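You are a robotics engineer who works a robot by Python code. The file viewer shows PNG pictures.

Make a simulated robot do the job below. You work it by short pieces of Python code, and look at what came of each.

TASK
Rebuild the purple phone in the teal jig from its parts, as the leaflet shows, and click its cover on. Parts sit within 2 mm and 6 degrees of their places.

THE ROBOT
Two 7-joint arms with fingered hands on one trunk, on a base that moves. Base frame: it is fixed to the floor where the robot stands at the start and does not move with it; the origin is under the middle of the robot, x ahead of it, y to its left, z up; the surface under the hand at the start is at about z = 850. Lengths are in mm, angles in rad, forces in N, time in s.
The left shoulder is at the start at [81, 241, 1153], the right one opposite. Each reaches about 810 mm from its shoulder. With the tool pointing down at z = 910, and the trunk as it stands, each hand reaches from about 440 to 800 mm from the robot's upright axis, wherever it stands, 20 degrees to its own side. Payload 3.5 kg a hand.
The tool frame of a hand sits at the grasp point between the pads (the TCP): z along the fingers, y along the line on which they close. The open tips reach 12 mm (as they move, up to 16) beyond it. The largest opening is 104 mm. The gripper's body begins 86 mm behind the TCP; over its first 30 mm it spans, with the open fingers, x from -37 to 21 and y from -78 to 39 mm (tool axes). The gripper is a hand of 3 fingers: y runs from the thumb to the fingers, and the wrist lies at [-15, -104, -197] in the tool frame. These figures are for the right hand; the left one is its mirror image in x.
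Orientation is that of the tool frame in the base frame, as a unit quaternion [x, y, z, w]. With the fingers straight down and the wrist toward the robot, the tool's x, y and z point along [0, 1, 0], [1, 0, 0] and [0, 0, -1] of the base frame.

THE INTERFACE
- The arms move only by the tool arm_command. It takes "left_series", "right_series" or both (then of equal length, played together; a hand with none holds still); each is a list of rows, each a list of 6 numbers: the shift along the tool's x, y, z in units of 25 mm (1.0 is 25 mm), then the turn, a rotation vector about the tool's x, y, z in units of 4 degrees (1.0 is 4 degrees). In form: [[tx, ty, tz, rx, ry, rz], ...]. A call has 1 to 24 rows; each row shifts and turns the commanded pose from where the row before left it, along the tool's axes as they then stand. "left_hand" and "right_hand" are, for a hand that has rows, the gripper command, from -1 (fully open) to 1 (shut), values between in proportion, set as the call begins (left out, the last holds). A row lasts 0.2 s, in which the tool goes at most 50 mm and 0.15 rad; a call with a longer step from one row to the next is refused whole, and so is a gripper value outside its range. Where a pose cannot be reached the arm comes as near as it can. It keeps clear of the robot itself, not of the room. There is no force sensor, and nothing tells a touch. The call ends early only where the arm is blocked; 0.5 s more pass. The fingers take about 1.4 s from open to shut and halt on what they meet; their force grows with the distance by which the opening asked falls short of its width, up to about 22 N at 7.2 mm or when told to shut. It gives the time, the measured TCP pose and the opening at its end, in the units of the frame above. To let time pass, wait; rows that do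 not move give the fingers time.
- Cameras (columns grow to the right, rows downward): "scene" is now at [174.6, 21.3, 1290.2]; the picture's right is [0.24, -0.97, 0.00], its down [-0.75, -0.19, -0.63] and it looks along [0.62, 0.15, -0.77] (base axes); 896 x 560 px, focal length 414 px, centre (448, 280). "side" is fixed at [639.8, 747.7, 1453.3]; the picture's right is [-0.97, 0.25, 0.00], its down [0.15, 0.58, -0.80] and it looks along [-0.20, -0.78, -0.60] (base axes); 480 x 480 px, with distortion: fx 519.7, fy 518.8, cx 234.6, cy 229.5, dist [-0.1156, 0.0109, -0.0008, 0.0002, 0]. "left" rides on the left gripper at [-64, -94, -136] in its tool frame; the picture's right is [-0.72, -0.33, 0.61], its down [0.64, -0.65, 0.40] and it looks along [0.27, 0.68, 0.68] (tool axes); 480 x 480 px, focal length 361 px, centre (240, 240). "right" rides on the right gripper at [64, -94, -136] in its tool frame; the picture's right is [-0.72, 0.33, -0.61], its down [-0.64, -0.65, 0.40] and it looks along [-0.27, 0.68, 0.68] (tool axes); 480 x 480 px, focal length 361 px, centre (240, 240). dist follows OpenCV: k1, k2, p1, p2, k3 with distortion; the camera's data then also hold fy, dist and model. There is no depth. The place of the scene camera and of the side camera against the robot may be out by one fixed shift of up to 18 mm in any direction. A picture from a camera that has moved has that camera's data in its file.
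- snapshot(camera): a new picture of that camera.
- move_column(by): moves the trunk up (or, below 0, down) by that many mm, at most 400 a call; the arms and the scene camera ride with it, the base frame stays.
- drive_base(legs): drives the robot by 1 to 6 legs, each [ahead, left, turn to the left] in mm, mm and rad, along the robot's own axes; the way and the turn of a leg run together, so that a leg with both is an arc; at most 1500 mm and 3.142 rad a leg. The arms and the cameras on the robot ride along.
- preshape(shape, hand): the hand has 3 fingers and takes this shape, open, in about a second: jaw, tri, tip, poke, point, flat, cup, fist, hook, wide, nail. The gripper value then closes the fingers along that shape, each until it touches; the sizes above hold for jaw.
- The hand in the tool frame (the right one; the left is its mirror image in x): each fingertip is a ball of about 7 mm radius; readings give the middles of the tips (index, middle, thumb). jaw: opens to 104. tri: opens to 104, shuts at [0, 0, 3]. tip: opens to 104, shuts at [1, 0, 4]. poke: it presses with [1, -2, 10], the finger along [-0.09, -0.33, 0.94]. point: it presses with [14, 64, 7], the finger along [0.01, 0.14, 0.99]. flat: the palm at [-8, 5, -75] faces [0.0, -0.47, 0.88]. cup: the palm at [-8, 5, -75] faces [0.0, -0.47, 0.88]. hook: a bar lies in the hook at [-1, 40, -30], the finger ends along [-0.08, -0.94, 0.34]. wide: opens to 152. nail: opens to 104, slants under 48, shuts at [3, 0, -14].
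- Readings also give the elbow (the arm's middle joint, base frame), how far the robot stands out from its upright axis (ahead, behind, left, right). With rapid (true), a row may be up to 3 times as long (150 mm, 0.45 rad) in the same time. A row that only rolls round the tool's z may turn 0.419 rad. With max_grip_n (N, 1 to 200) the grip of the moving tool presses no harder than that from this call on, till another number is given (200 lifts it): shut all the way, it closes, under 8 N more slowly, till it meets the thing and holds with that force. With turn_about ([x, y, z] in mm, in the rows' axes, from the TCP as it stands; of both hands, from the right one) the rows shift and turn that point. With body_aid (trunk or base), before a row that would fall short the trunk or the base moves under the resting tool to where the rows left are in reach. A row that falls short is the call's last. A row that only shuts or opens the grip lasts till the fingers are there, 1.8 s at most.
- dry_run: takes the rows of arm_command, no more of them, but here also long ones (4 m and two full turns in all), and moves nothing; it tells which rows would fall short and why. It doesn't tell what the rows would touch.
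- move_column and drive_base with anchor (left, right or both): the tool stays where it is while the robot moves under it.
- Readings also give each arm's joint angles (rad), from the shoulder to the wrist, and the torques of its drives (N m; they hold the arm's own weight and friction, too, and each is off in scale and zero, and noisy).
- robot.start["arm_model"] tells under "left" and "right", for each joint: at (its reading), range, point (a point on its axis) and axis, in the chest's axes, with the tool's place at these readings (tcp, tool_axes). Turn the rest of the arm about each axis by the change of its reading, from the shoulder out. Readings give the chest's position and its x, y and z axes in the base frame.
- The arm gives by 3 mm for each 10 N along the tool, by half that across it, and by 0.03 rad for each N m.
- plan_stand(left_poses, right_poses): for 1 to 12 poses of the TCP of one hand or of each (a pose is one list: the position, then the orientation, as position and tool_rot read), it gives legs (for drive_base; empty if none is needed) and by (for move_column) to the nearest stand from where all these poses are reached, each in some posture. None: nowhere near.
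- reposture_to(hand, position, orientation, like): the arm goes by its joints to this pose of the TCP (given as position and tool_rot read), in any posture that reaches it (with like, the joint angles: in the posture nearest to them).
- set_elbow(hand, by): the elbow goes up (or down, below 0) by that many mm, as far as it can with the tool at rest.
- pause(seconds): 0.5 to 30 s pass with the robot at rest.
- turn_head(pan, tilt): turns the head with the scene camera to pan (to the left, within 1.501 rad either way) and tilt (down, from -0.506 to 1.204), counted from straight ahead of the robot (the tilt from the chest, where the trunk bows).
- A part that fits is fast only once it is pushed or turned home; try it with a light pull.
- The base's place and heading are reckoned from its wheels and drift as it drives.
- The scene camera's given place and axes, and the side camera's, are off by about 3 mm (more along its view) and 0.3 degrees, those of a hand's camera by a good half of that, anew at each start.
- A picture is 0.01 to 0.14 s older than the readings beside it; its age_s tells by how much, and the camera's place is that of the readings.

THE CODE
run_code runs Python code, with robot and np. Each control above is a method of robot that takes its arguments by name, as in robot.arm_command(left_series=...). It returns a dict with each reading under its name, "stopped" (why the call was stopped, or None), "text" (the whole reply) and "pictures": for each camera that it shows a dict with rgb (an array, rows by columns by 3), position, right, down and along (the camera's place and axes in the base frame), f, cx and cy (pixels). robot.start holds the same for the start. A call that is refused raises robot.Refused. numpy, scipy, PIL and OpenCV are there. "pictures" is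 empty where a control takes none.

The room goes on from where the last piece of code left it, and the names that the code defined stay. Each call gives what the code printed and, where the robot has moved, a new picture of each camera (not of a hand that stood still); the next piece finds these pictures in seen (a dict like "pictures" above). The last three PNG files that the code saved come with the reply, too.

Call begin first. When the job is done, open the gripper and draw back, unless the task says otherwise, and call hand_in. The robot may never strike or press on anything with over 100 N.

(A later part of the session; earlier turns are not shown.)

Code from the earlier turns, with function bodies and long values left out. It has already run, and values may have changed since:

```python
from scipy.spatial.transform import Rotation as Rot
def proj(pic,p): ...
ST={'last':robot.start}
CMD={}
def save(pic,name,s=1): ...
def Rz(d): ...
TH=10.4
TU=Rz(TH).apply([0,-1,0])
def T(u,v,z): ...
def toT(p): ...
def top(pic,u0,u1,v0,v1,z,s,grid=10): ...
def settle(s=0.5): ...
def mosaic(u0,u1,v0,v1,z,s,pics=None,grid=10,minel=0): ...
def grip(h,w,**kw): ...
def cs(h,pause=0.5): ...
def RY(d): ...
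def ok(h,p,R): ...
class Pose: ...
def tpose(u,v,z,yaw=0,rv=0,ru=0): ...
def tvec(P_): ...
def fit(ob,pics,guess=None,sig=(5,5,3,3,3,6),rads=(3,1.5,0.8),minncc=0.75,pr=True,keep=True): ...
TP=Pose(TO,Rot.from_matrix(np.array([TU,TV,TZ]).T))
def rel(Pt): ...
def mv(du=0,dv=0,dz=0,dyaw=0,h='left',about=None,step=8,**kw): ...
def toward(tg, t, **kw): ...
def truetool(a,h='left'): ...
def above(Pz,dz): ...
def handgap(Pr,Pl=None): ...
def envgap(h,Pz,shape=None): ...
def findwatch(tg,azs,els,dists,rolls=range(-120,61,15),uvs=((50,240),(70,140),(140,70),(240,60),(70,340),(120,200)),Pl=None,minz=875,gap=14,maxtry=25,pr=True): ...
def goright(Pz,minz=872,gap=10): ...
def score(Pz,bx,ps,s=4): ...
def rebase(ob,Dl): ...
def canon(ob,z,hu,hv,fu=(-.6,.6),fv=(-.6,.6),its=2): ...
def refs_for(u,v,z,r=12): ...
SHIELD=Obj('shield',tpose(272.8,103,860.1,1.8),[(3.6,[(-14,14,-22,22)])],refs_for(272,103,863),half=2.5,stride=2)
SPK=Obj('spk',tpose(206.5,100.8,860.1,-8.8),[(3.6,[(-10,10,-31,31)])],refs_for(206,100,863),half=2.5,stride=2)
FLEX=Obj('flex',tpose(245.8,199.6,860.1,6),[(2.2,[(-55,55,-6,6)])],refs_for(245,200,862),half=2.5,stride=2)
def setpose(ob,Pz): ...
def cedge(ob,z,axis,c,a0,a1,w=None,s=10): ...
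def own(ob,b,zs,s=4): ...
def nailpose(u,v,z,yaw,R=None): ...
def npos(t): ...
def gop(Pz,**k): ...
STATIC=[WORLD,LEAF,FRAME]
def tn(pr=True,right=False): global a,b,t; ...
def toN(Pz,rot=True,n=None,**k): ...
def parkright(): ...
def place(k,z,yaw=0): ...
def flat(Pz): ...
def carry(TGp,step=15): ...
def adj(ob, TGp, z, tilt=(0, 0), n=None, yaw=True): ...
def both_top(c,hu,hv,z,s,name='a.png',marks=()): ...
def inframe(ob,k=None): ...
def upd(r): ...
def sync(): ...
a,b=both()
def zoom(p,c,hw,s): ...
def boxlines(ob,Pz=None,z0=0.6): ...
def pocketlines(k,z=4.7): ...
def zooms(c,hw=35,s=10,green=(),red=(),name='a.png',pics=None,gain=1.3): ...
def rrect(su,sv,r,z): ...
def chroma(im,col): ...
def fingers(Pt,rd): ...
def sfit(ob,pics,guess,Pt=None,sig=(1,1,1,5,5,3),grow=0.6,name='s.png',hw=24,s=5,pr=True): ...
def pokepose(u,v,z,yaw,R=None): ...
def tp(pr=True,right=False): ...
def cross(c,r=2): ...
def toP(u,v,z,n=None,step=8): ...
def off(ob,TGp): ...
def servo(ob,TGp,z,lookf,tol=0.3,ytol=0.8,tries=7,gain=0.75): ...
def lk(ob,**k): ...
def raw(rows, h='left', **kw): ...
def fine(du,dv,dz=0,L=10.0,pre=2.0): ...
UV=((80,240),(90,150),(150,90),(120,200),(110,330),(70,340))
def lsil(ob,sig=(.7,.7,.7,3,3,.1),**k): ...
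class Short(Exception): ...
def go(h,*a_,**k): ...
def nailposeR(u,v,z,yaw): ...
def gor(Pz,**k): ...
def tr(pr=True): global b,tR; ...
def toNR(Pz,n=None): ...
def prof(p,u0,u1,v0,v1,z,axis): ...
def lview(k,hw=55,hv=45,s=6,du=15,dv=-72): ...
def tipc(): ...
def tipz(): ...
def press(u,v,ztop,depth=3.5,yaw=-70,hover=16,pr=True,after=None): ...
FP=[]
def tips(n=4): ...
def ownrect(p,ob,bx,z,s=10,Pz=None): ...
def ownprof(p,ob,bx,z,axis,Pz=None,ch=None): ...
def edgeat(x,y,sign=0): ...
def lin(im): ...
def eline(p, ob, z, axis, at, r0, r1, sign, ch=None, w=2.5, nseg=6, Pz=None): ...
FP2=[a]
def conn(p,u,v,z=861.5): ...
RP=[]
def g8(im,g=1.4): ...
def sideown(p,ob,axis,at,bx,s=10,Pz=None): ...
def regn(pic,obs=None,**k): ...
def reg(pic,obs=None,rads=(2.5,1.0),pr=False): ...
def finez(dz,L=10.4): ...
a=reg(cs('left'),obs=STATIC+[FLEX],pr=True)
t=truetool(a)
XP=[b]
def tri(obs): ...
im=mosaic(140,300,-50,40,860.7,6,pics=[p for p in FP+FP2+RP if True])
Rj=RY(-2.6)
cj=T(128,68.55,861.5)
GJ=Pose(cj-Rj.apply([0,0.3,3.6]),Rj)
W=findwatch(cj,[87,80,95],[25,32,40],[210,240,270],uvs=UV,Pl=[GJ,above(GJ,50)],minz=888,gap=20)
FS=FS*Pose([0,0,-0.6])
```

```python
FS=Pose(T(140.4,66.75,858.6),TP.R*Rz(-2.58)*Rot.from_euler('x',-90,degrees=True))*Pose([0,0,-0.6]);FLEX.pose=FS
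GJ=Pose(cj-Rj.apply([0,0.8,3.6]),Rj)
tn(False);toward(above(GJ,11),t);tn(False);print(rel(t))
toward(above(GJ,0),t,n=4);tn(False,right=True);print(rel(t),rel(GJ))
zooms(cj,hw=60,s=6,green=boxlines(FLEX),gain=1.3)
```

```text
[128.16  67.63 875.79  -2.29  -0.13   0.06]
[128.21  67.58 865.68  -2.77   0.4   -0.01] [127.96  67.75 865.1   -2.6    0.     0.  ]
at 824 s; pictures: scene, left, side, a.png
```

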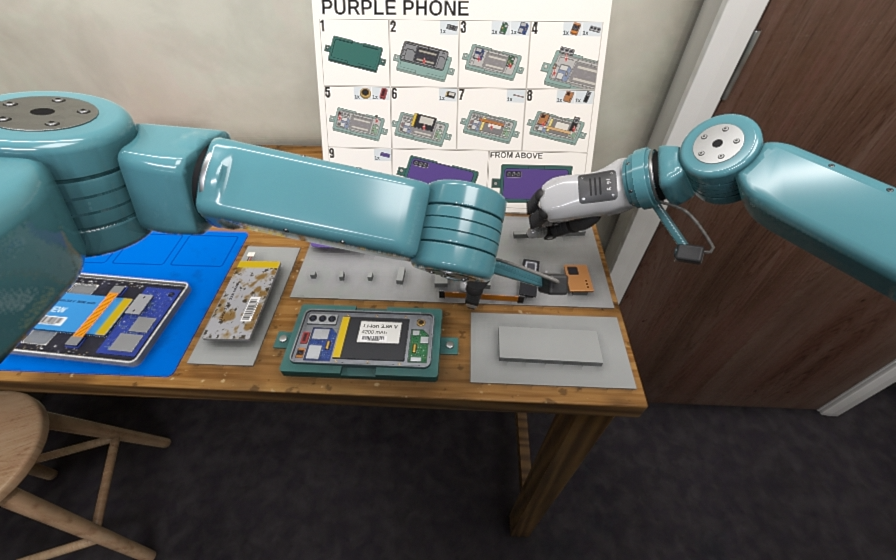

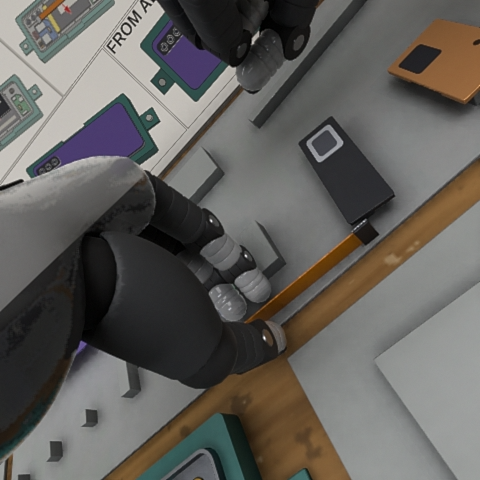

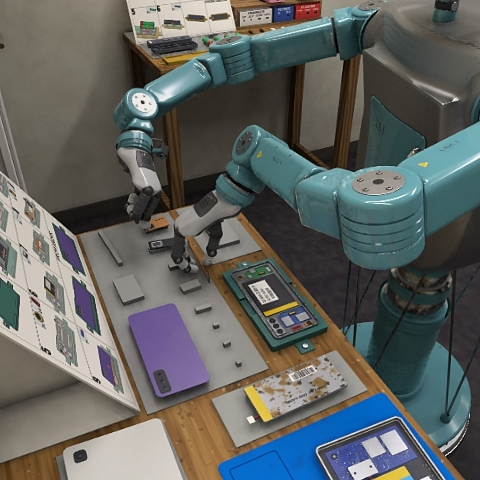

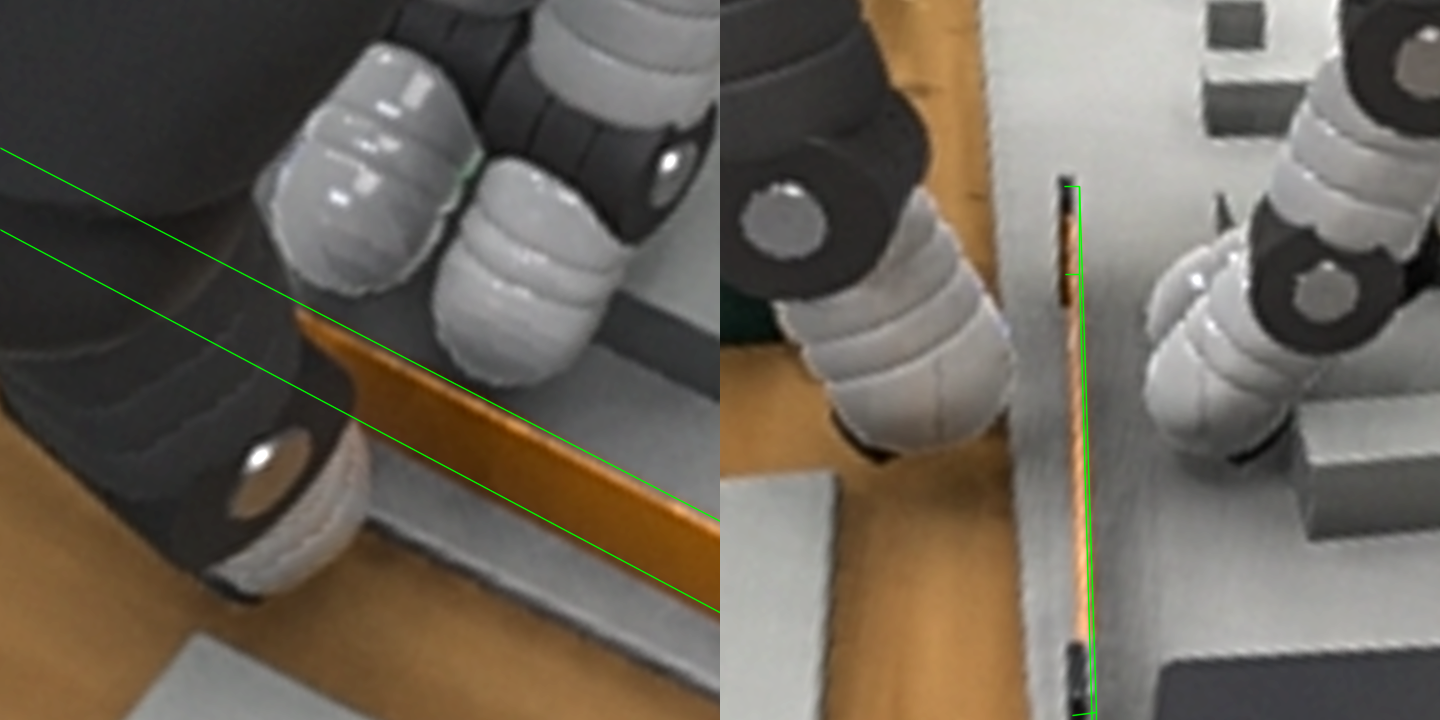

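```python
raw([[0,0,1.04,0,0,0]])
r=grip('left',-5,max_grip_n=4);settle();print(ST['last']['left_grip_width'])
tn(False,right=True);print(rel(t));HOLD=t.inv()*FS
a1,b1=a,b
raw([[0,0,-4.16,0,0,0],[0,0,-4.16,0,0,0]])
tn(False,right=True);FLEX.pose=t*HOLD
zooms(cj,hw=70,s=5,green=boxlines(FLEX),gain=1.3,pics=[b1,b,a])
```

```text
0.0
[128.33  67.4  864.95  -2.76   0.38  -0.04]
at 827 s; pictures: scene, left, side
```

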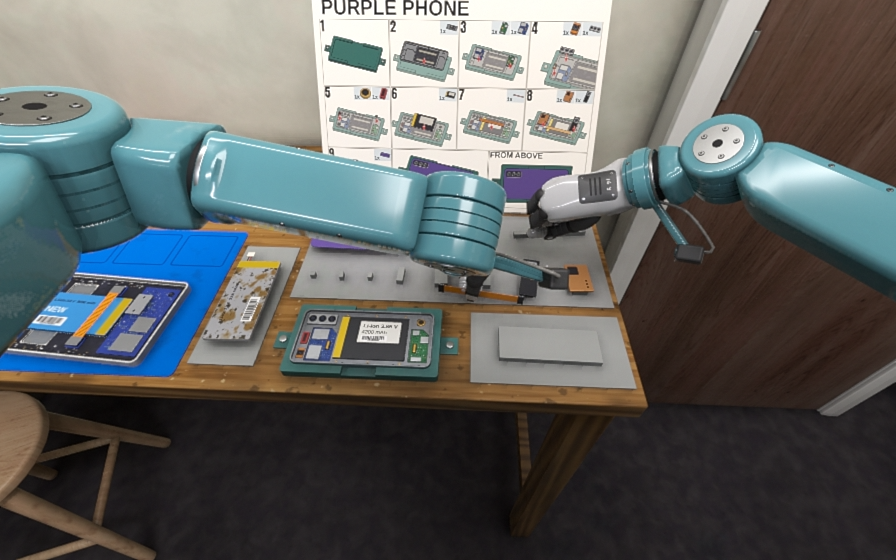

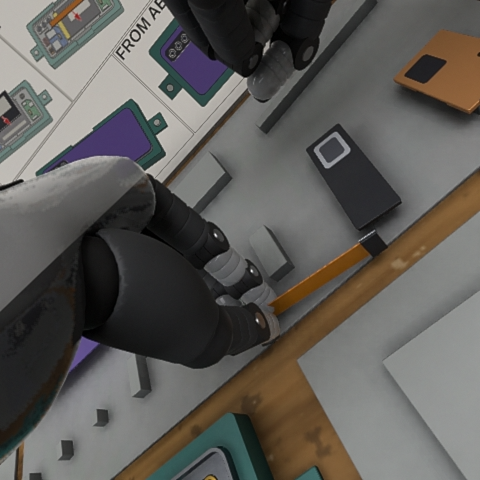

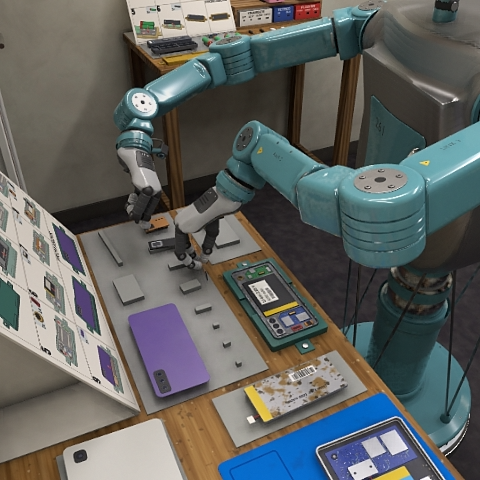

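```python
zooms(cj+[0,0,4],hw=110,s=3,green=boxlines(FLEX),gain=1.3,pics=[b1,b],name='b.png')
zooms(cj+[0,0,4]+25*TU,hw=110,s=3,green=boxlines(FLEX),gain=1.3,pics=[a1,a],name='c.png')
print(ST['last']['left_fingertips'])
```

```text
[[-6.6, 5.3, 3.4], [11.1, 7.4, 4.0], [0.2, -6.5, 3.3]]
at 827 s; pictures: b.png, c.png
```

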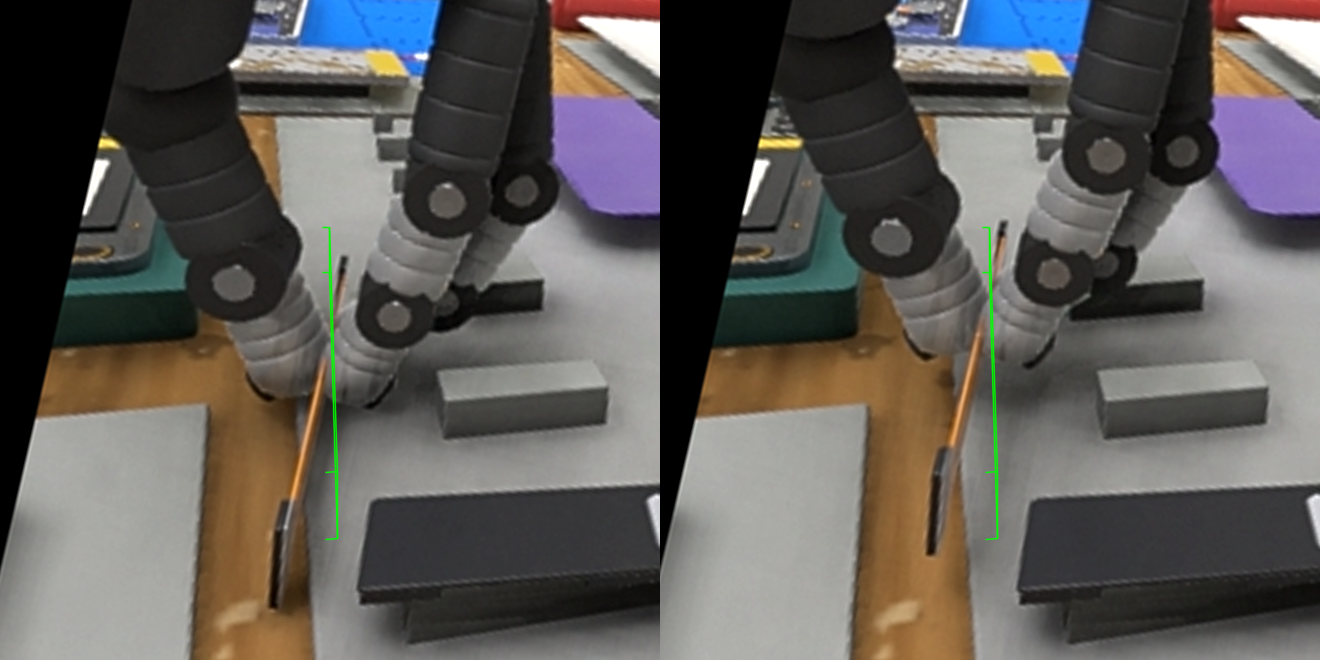

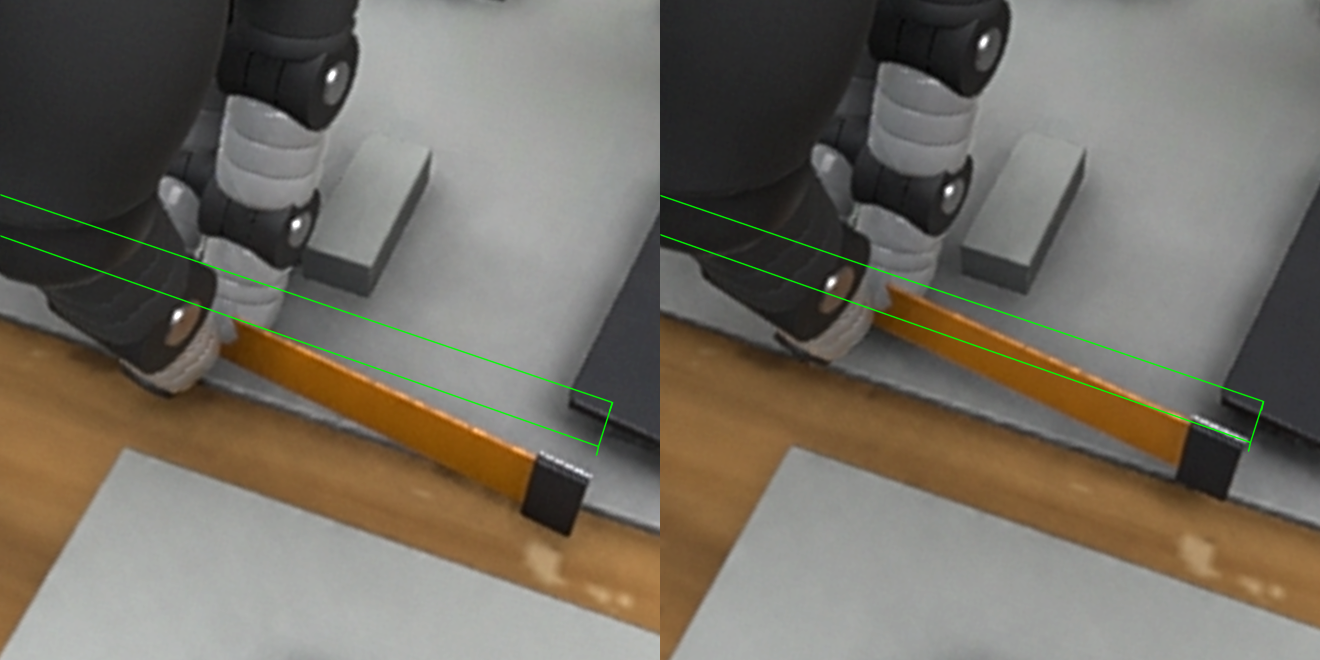

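```python
from scipy.optimize import least_squares
def unz(p,c,hw,s,xy):
    im,M=zoom(p,c,hw,s);return np.linalg.solve(M[:,:2],np.array(xy,float)-M[:,2])
def ptfit(P0,obs,sig=(10,10,10,20,20,20)):
    def mk(x): return Pose(P0.p+x[:3],P0.R*Rot.from_rotvec(np.radians(x[3:])))
    def res(x):
        Pz=mk(x);return np.r_[np.concatenate([np.ravel(proj(p,Pz(X)))-q for p,X,q in obs])/0.5,x/np.array(sig)]
    r=least_squares(res,np.zeros(6));print('res px',np.round(r.fun[:-6]*0.5,1));return mk(r.x)
cb=cj+[0,0,4];ca=cb+25*TU
obs=[(b,[56.3,-7,.6],unz(b,cb,110,3,(275,492))),(b,[56.3,7,.6],unz(b,cb,110,3,(268,553))),(b,[48.3,-7,.6],unz(b,cb,110,3,(280,450))),(b,[-56.3,-7,1.4],unz(b,cb,110,3,(343,222))),
 (a,[56.3,-7,.6],unz(a,ca,110,3,(583,442))),(a,[56.3,7,.6],unz(a,ca,110,3,(567,498))),(a,[48.3,-7,.6],unz(a,ca,110,3,(531,421))),(a,[48.3,7,.6],unz(a,ca,110,3,(517,479)))]
FLEX.pose=ptfit(t*HOLD,obs);HOLD=t.inv()*FLEX.pose
def showflex():
    for nm,X in(('R bottom',[56.3,7,.6]),('R top',[56.3,-7,.6]),('L bottom',[-56.3,7,.6]),('L top',[-56.3,-7,.6])): print(nm,toT(FLEX.pose(X)))
showflex()
def flexlines(Pz=None):
    Pz=Pz or FLEX.pose;L=[]
    for s in(1,-1):
        for z in(.6,2.3):
            q=[[s*48.3,-7,z],[s*56.3,-7,z],[s*56.3,7,z],[s*48.3,7,z]];L+=[Pz([q[i],q[(i+1)%4]]) for i in range(4)]
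        L.append(Pz([[-48.3,s*5.9,2.3],[48.3,s*5.9,2.3]]))
    return L
zooms(FLEX.pose.p,hw=130,s=3,green=flexlines(),gain=1.3)
```

```text
res px [ 4.7 -0.5 -2.6  1.7  0.5  1.2  0.3 -0.1  2.   0.5  1.   1.   0.6  0.5 -0.6  0.4]
R bottom [194.29  57.   857.91]
R top [194.65  57.88 871.88]
L bottom [ 82.73  72.14 859.88]
L top [ 83.09  73.02 873.85]
at 827 s; pictures: a.png
```

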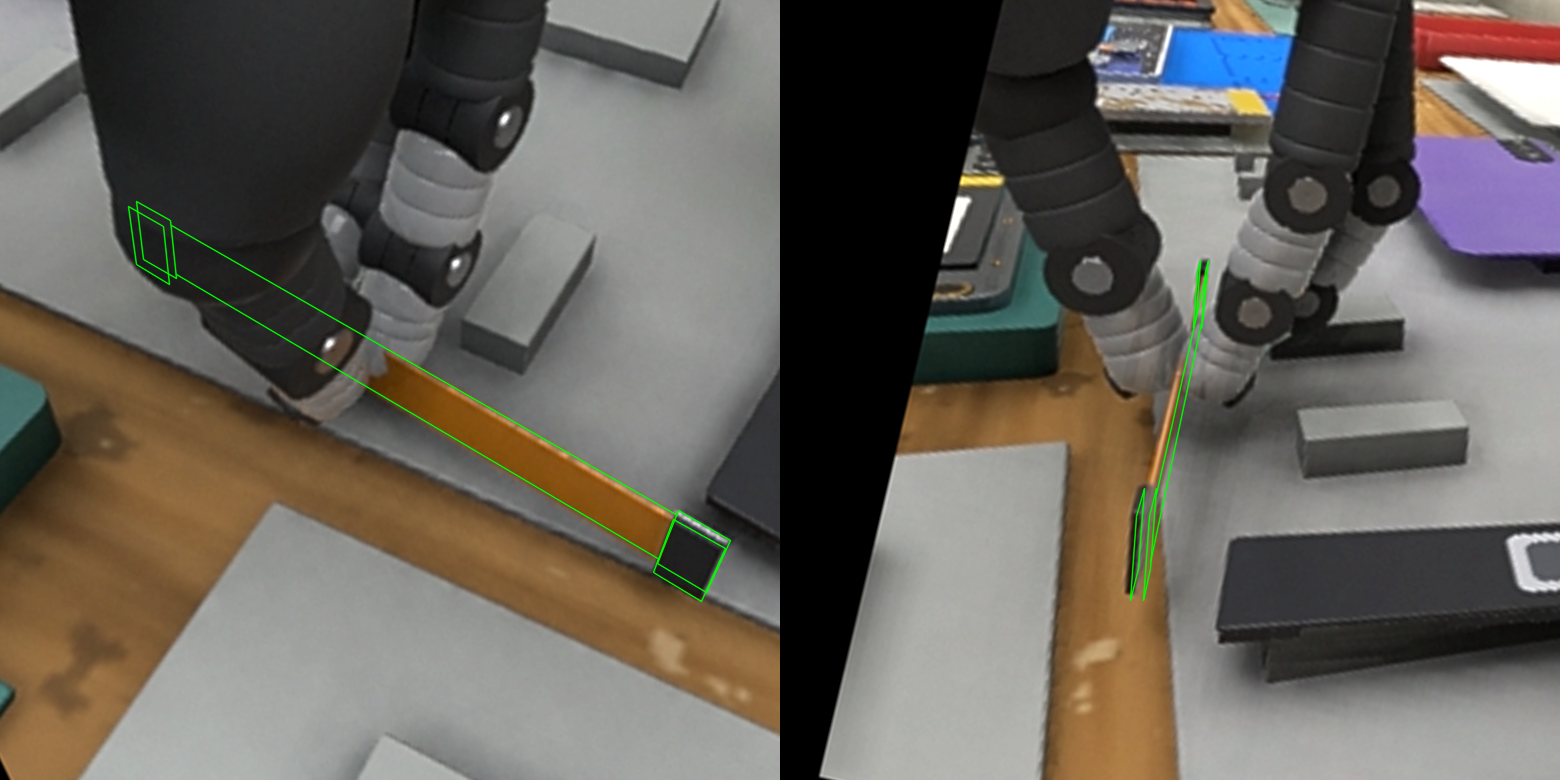

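```python
Rst=TP.R*Rz(-0.8)*Rot.from_euler('x',-90+14,degrees=True)
TS=Pose(T(221,4,861.5)-Rst.apply([0,7,0.6]),Rst)
q=TS*HOLD.inv();print(rel(q),'thumb low',toT(q([0,-7,3.3]))[2]-8.8,'thumb nail',toT(q([0,-11,11]))[2],ok('left',above(q,10).p,q.R),handgap(Pose(*CMD['right']),above(q,15)))
mv(dz=14,step=7);tn(False)
toward(above(q,14),t,step=12);tn(False)
W=findwatch(T(221,0,866),[88,80,96],[22,30],[220,250,280],uvs=UV,Pl=[q,above(q,50)],minz=888,gap=20)
print(goright(W))
tn(False,right=True);FLEX.pose=t*HOLD;showflex()
zooms(FLEX.pose.p,hw=130,s=3,green=flexlines(),gain=1.3)
```

```text
[209.25   1.07 875.29   3.73  -2.11  17.63] thumb low 861.2274757516785 thumb nail 861.4834412505923 ok 49.70371042148521
view (88, 22, -105, 220, (150, 90)) [274.96  82.99 944.21] gap 28
True
R bottom [279.81   3.14 875.6 ]
R top [279.82  -0.22 889.19]
L bottom [167.22   4.69 876.07]
L top [167.23   1.33 889.66]
at 833 s; pictures: scene, right, left, side, a.png
```

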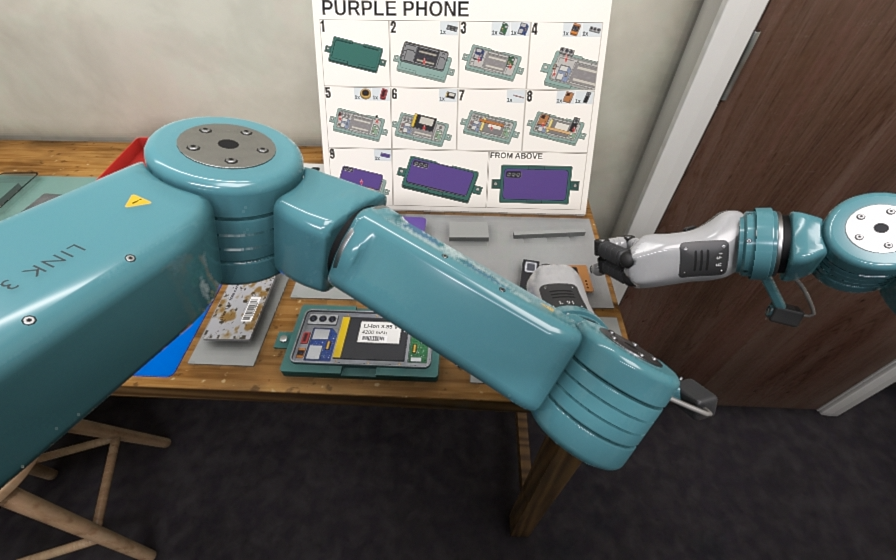

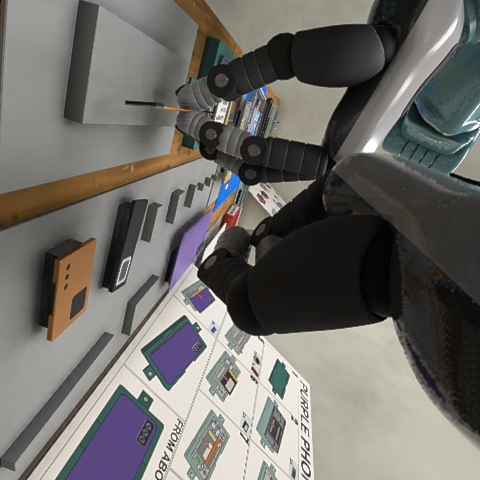

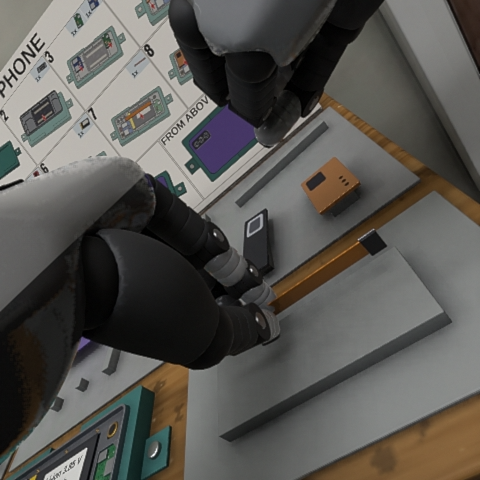

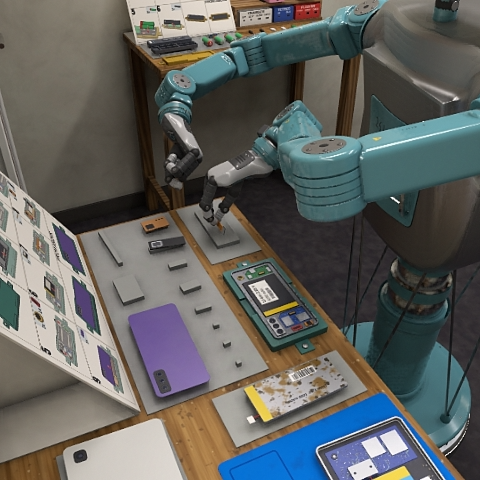

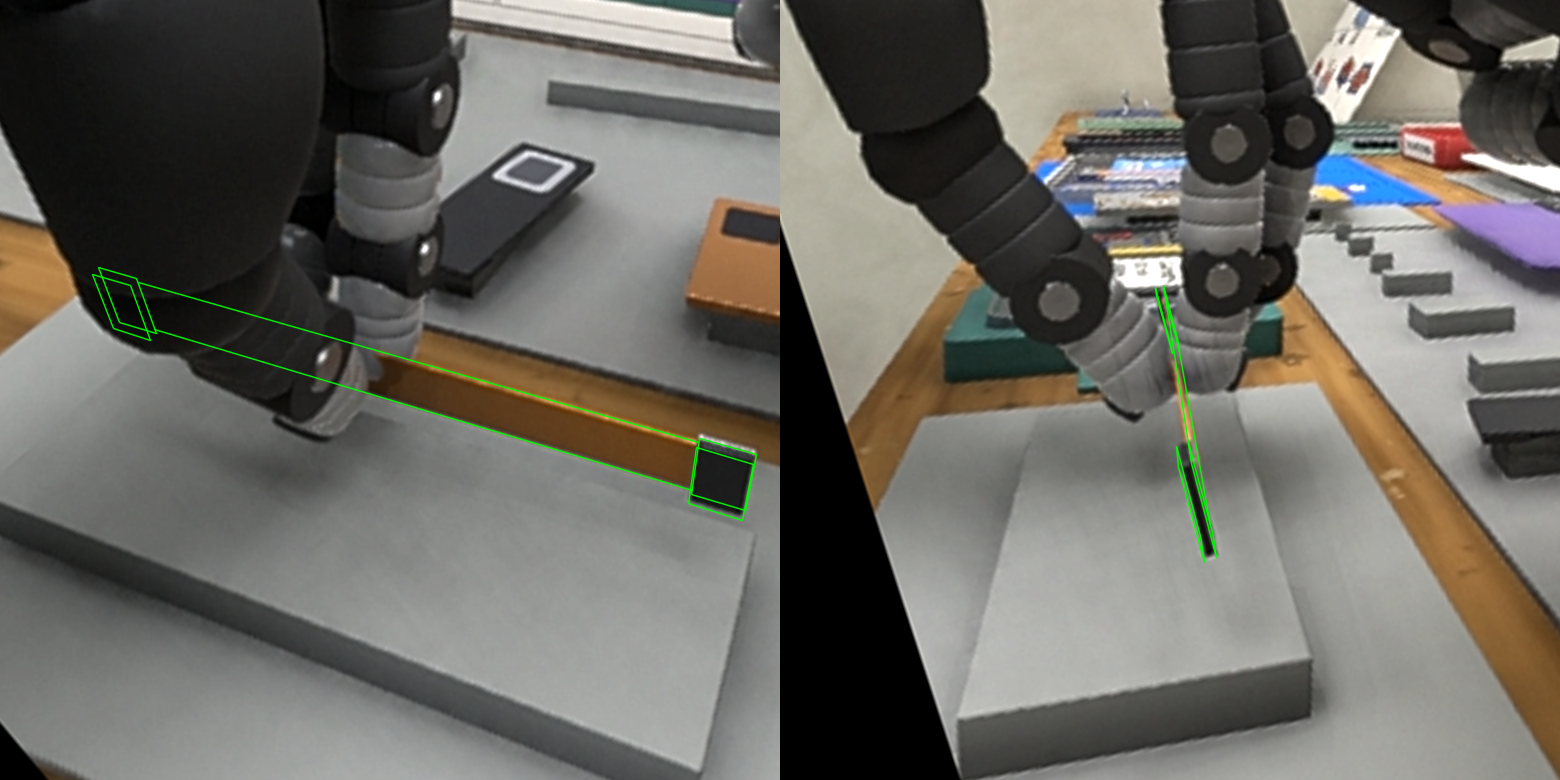

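```python
toward(above(q,5),t,step=6);tn(False);FLEX.pose=t*HOLD;showflex()
toward(above(q,0.6),t,n=2);tn(False,right=True);FLEX.pose=t*HOLD;showflex()
zooms(FLEX.pose.p,hw=70,s=5,green=flexlines(),gain=1.3)
```

```text
R bottom [276.83   2.86 866.44]
R top [276.81  -0.51 880.03]
L bottom [164.24   4.44 866.71]
L top [164.22   1.07 880.3 ]
R bottom [278.02   4.46 862.98]
R top [277.87   1.11 876.58]
L bottom [165.43   5.89 862.14]
L top [165.29   2.54 875.73]
at 836 s; pictures: scene, left, side, a.png
```

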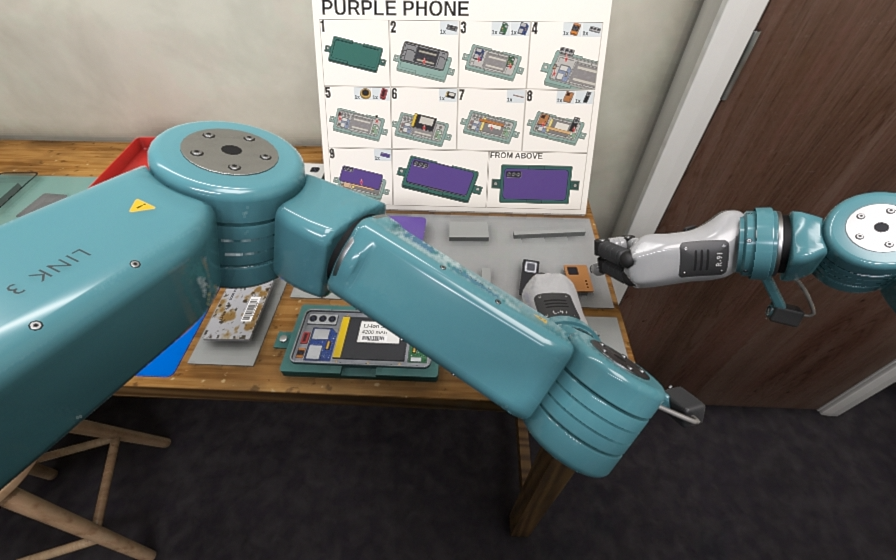

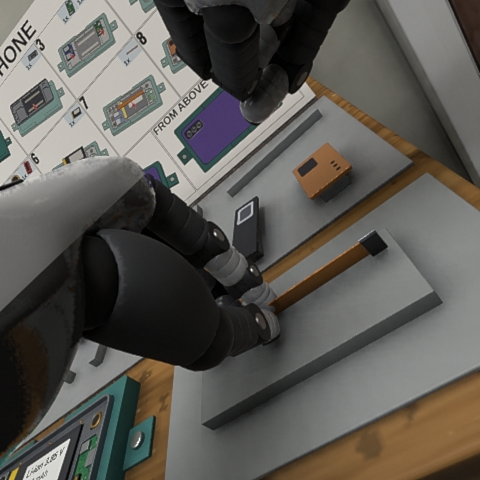

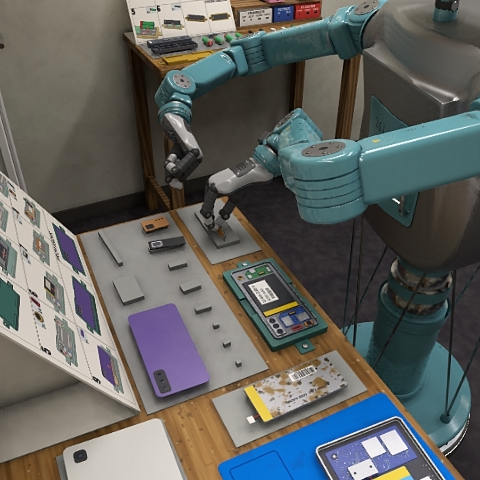

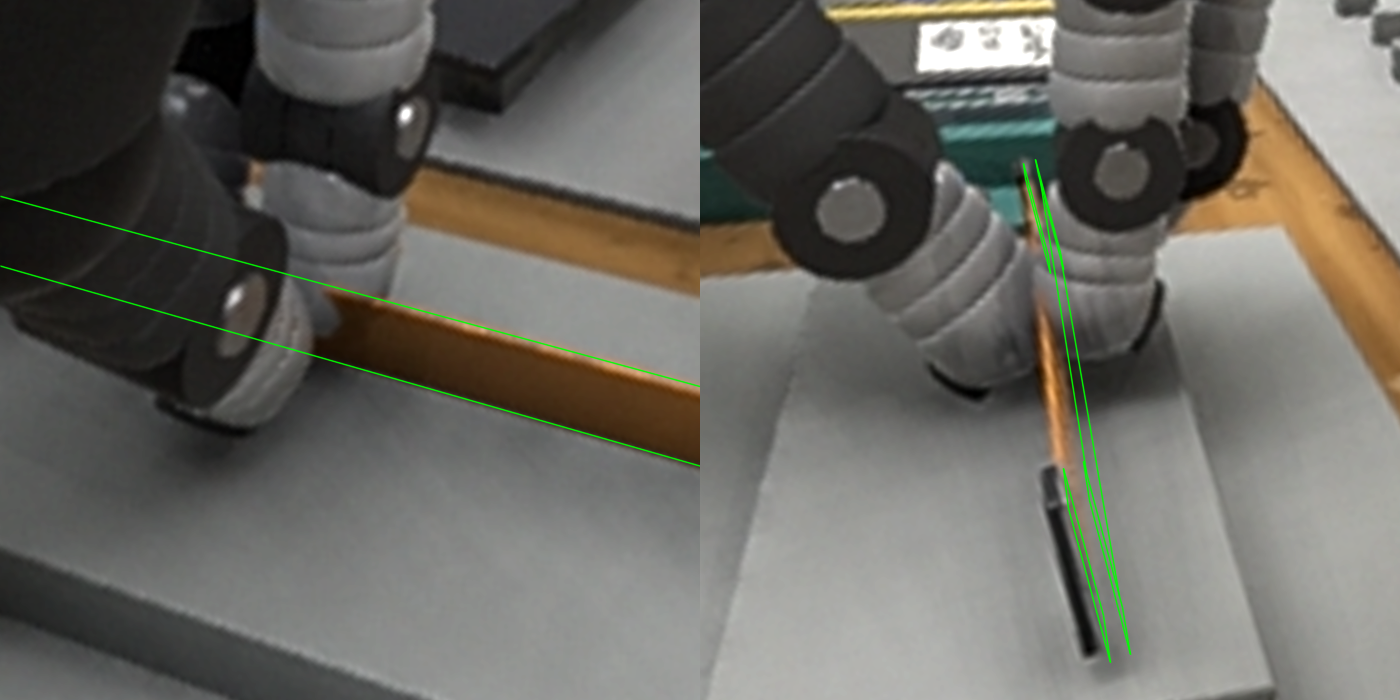

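```python
grip('left',5);settle(0.5)
b1=reg(cs('right',0))
mv(dv=-5,dz=4,step=2.5);b2=reg(cs('right',0))
mv(dv=-8,dz=10,step=3)
mv(dz=20,step=10)
tn(False,right=True)
zooms(T(221,-3,864),hw=80,s=3.5,pics=[b1,b2,b],name='a.png')
save(top(a,150,295,-35,30,862.3,7),'b.png')
```

```text
at 841 s; pictures: scene, left, side, a.png, b.png
```

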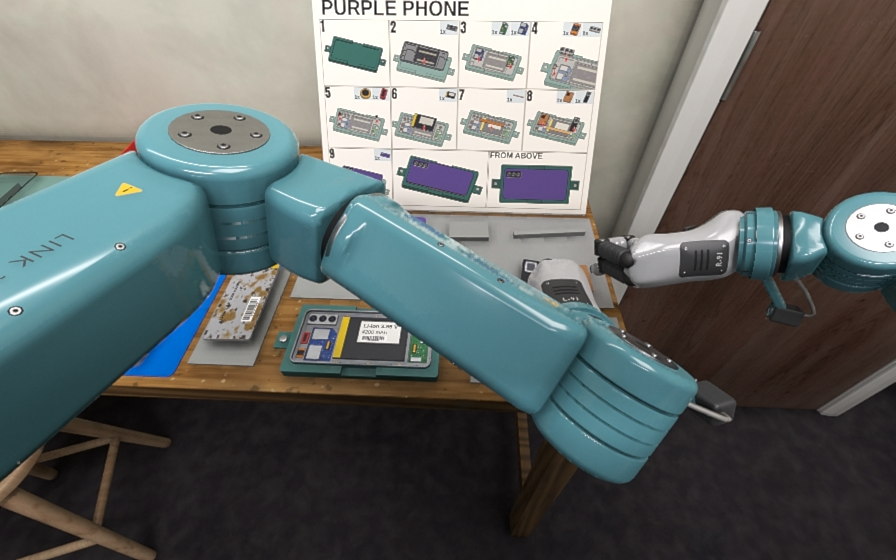

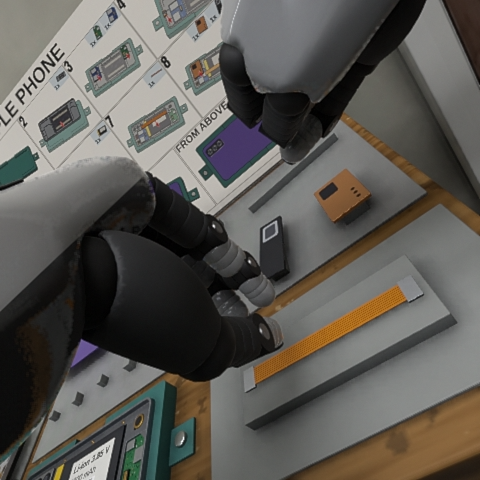

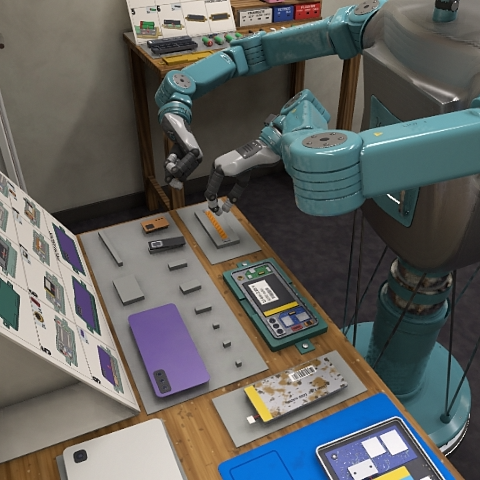

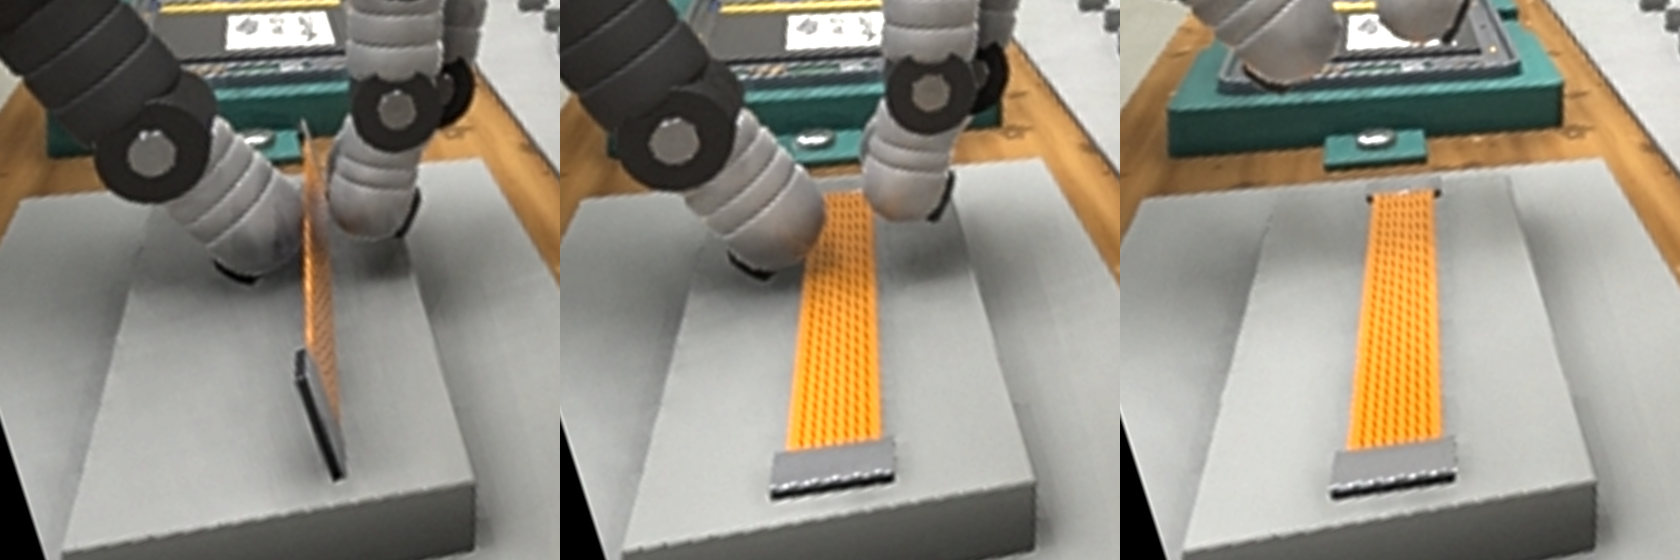

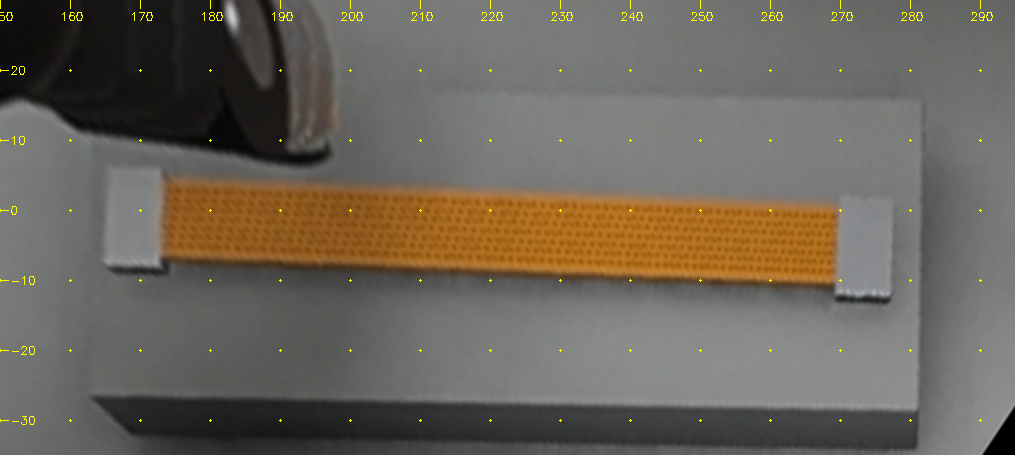

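```python
FLEX.pose=tpose(221.2,-2.9,860.1,-2.2)
f=fit(FLEX,[a,b],sig=(1,1,0.05,0.05,0.05,1))
fv=tvec(FLEX.pose);fy=fv[3]
Pp=nailpose(fv[0]+1.0,fv[1]+1.3,860.7,fy)
print(ok('left',above(Pp,35).p,Pp.R),handgap(Pose(*CMD['right']),above(Pp,35)),handgap(Pose(*CMD['right']),Pp))
gop(above(Pp,50))
upd(robot.preshape(shape='nail',hand='left'));grip('left',16,max_grip_n=5);settle()
def tnf(obs,right=True):
    global a,b,t
    a=reg(cs('left'),obs=STATIC+obs);t=truetool(a)
    if right:b=reg(cs('right',0),obs=STATIC+obs)
    print('nail',npos(t),'cmd',npos(Pose(*CMD['left']))[:3],'w',ST['last']['left_grip_width'],'inl',a['inl'])
tnf([FLEX,SPK,SHIELD])
toN(above(Pp,6));tnf([FLEX,SPK,SHIELD])
zooms(FLEX.pose.p+[0,0,4],hw=130,s=3,green=flexlines(),gain=1.3)
```

```text
flex u 221.45 v -3.01 z 860.15 yaw -2.29 rotV -0.01 rotU -0.01 | n [238, 131] inl 346 med 0.08 sd [0.08 0.03 0.04 0.05 0.05 0.06]
ok 7.225076222432548 15.060930845857612
nail [226.26  -4.14 910.04  -1.27  -0.49   0.18] cmd [222.45  -1.71 910.7 ] w 17.1 inl 545
nail [222.17  -0.49 867.23  -2.34  -0.     0.16] cmd [218.63   0.72 867.36] w 17.1 inl 478
at 849 s; pictures: scene, left, side, a.png
```

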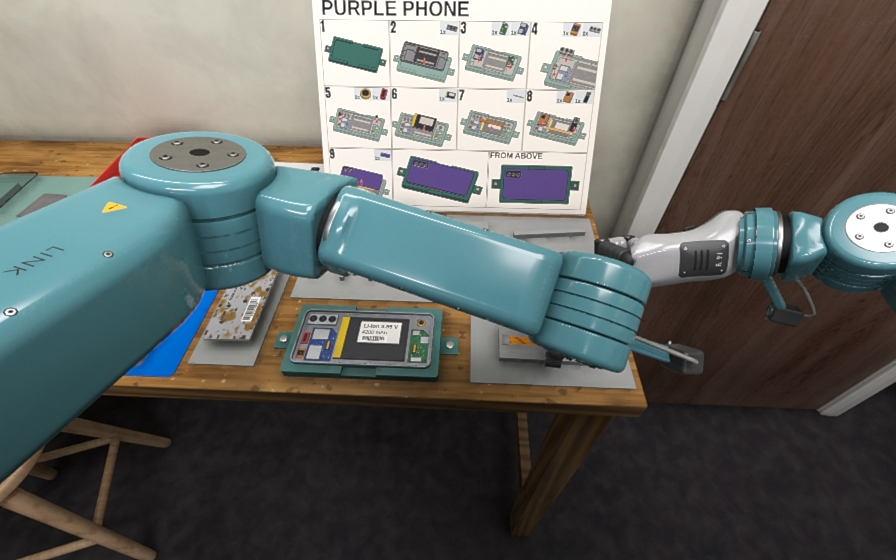

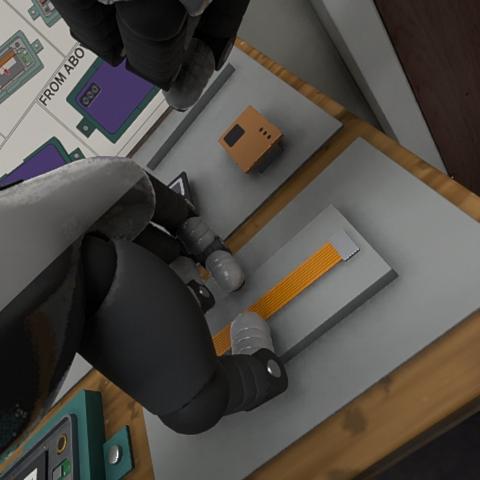

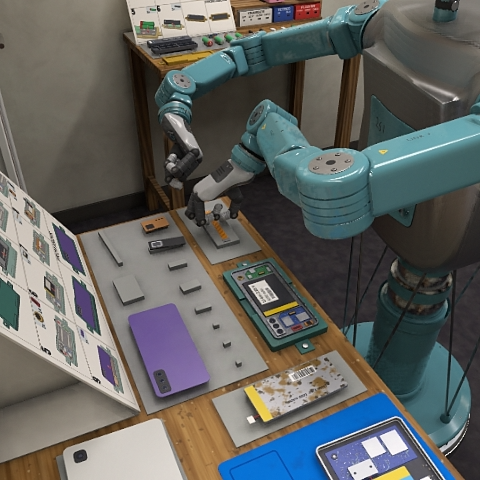

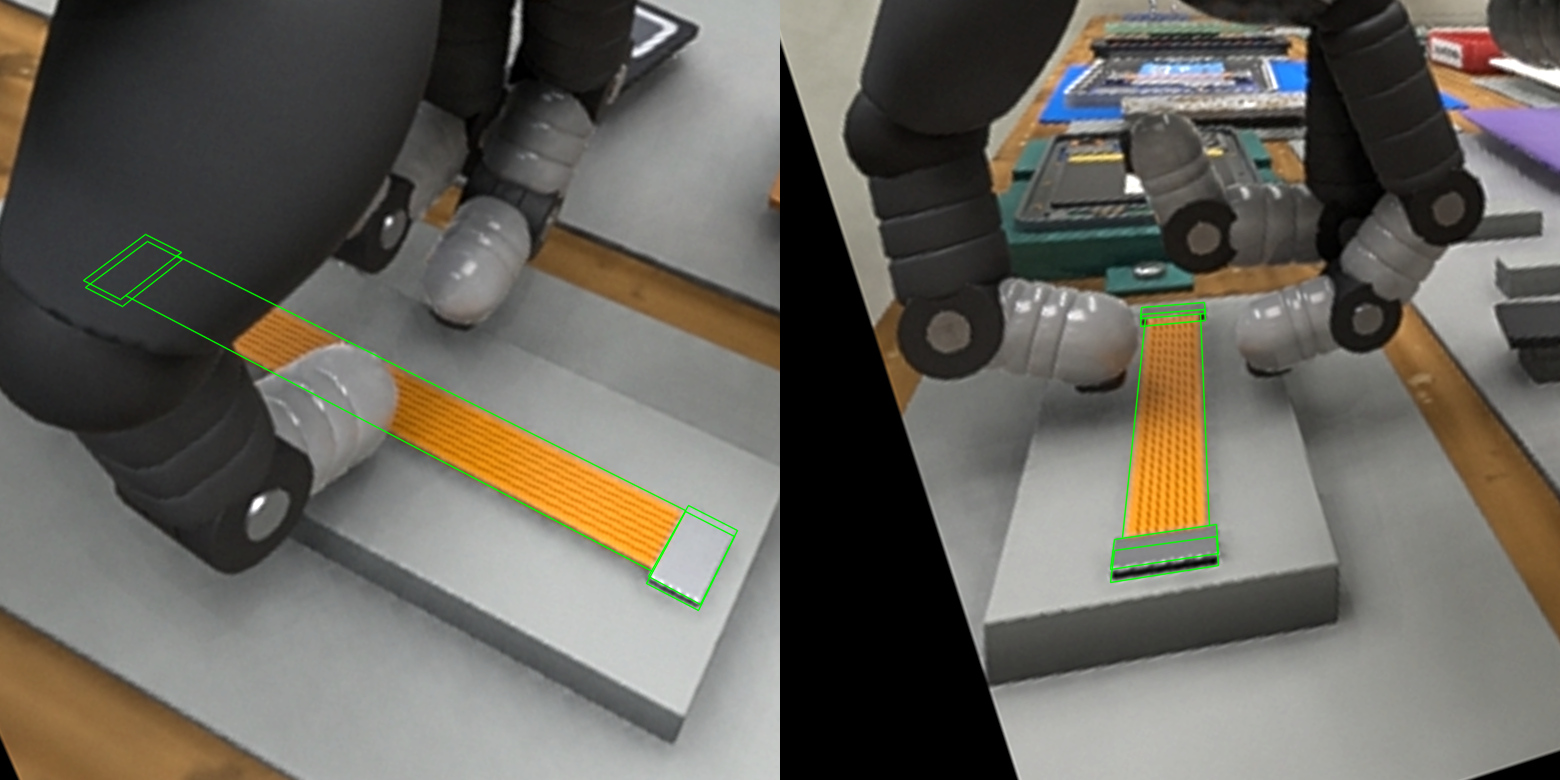

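```python
Pp=nailpose(fv[0]+1.0,fv[1]+0.9,860.7,fy)
toN(above(Pp,1.0),n=2);tnf([FLEX,SPK,SHIELD],False)
for i in range(2):
    raw([[0,0,1.04,0,0,0]]);tnf([FLEX,SPK,SHIELD],i==1)
zooms(FLEX.pose.p+[0,0,4],hw=45,s=8,gain=1.3)
```

```text
nail [222.09  -2.9  861.16  -2.33   0.27  -0.16] cmd [218.91  -0.9  861.83] w 17.1 inl 499
nail [222.05  -2.7  860.96  -2.3    0.24  -0.08] cmd [218.9   -0.9  860.79] w 17.1 inl 493
nail [222.81  -2.39 860.87  -2.26   0.19   0.01] cmd [218.89  -0.91 859.75] w 15.7 inl 492
at 853 s; pictures: scene, left, side, a.png
```

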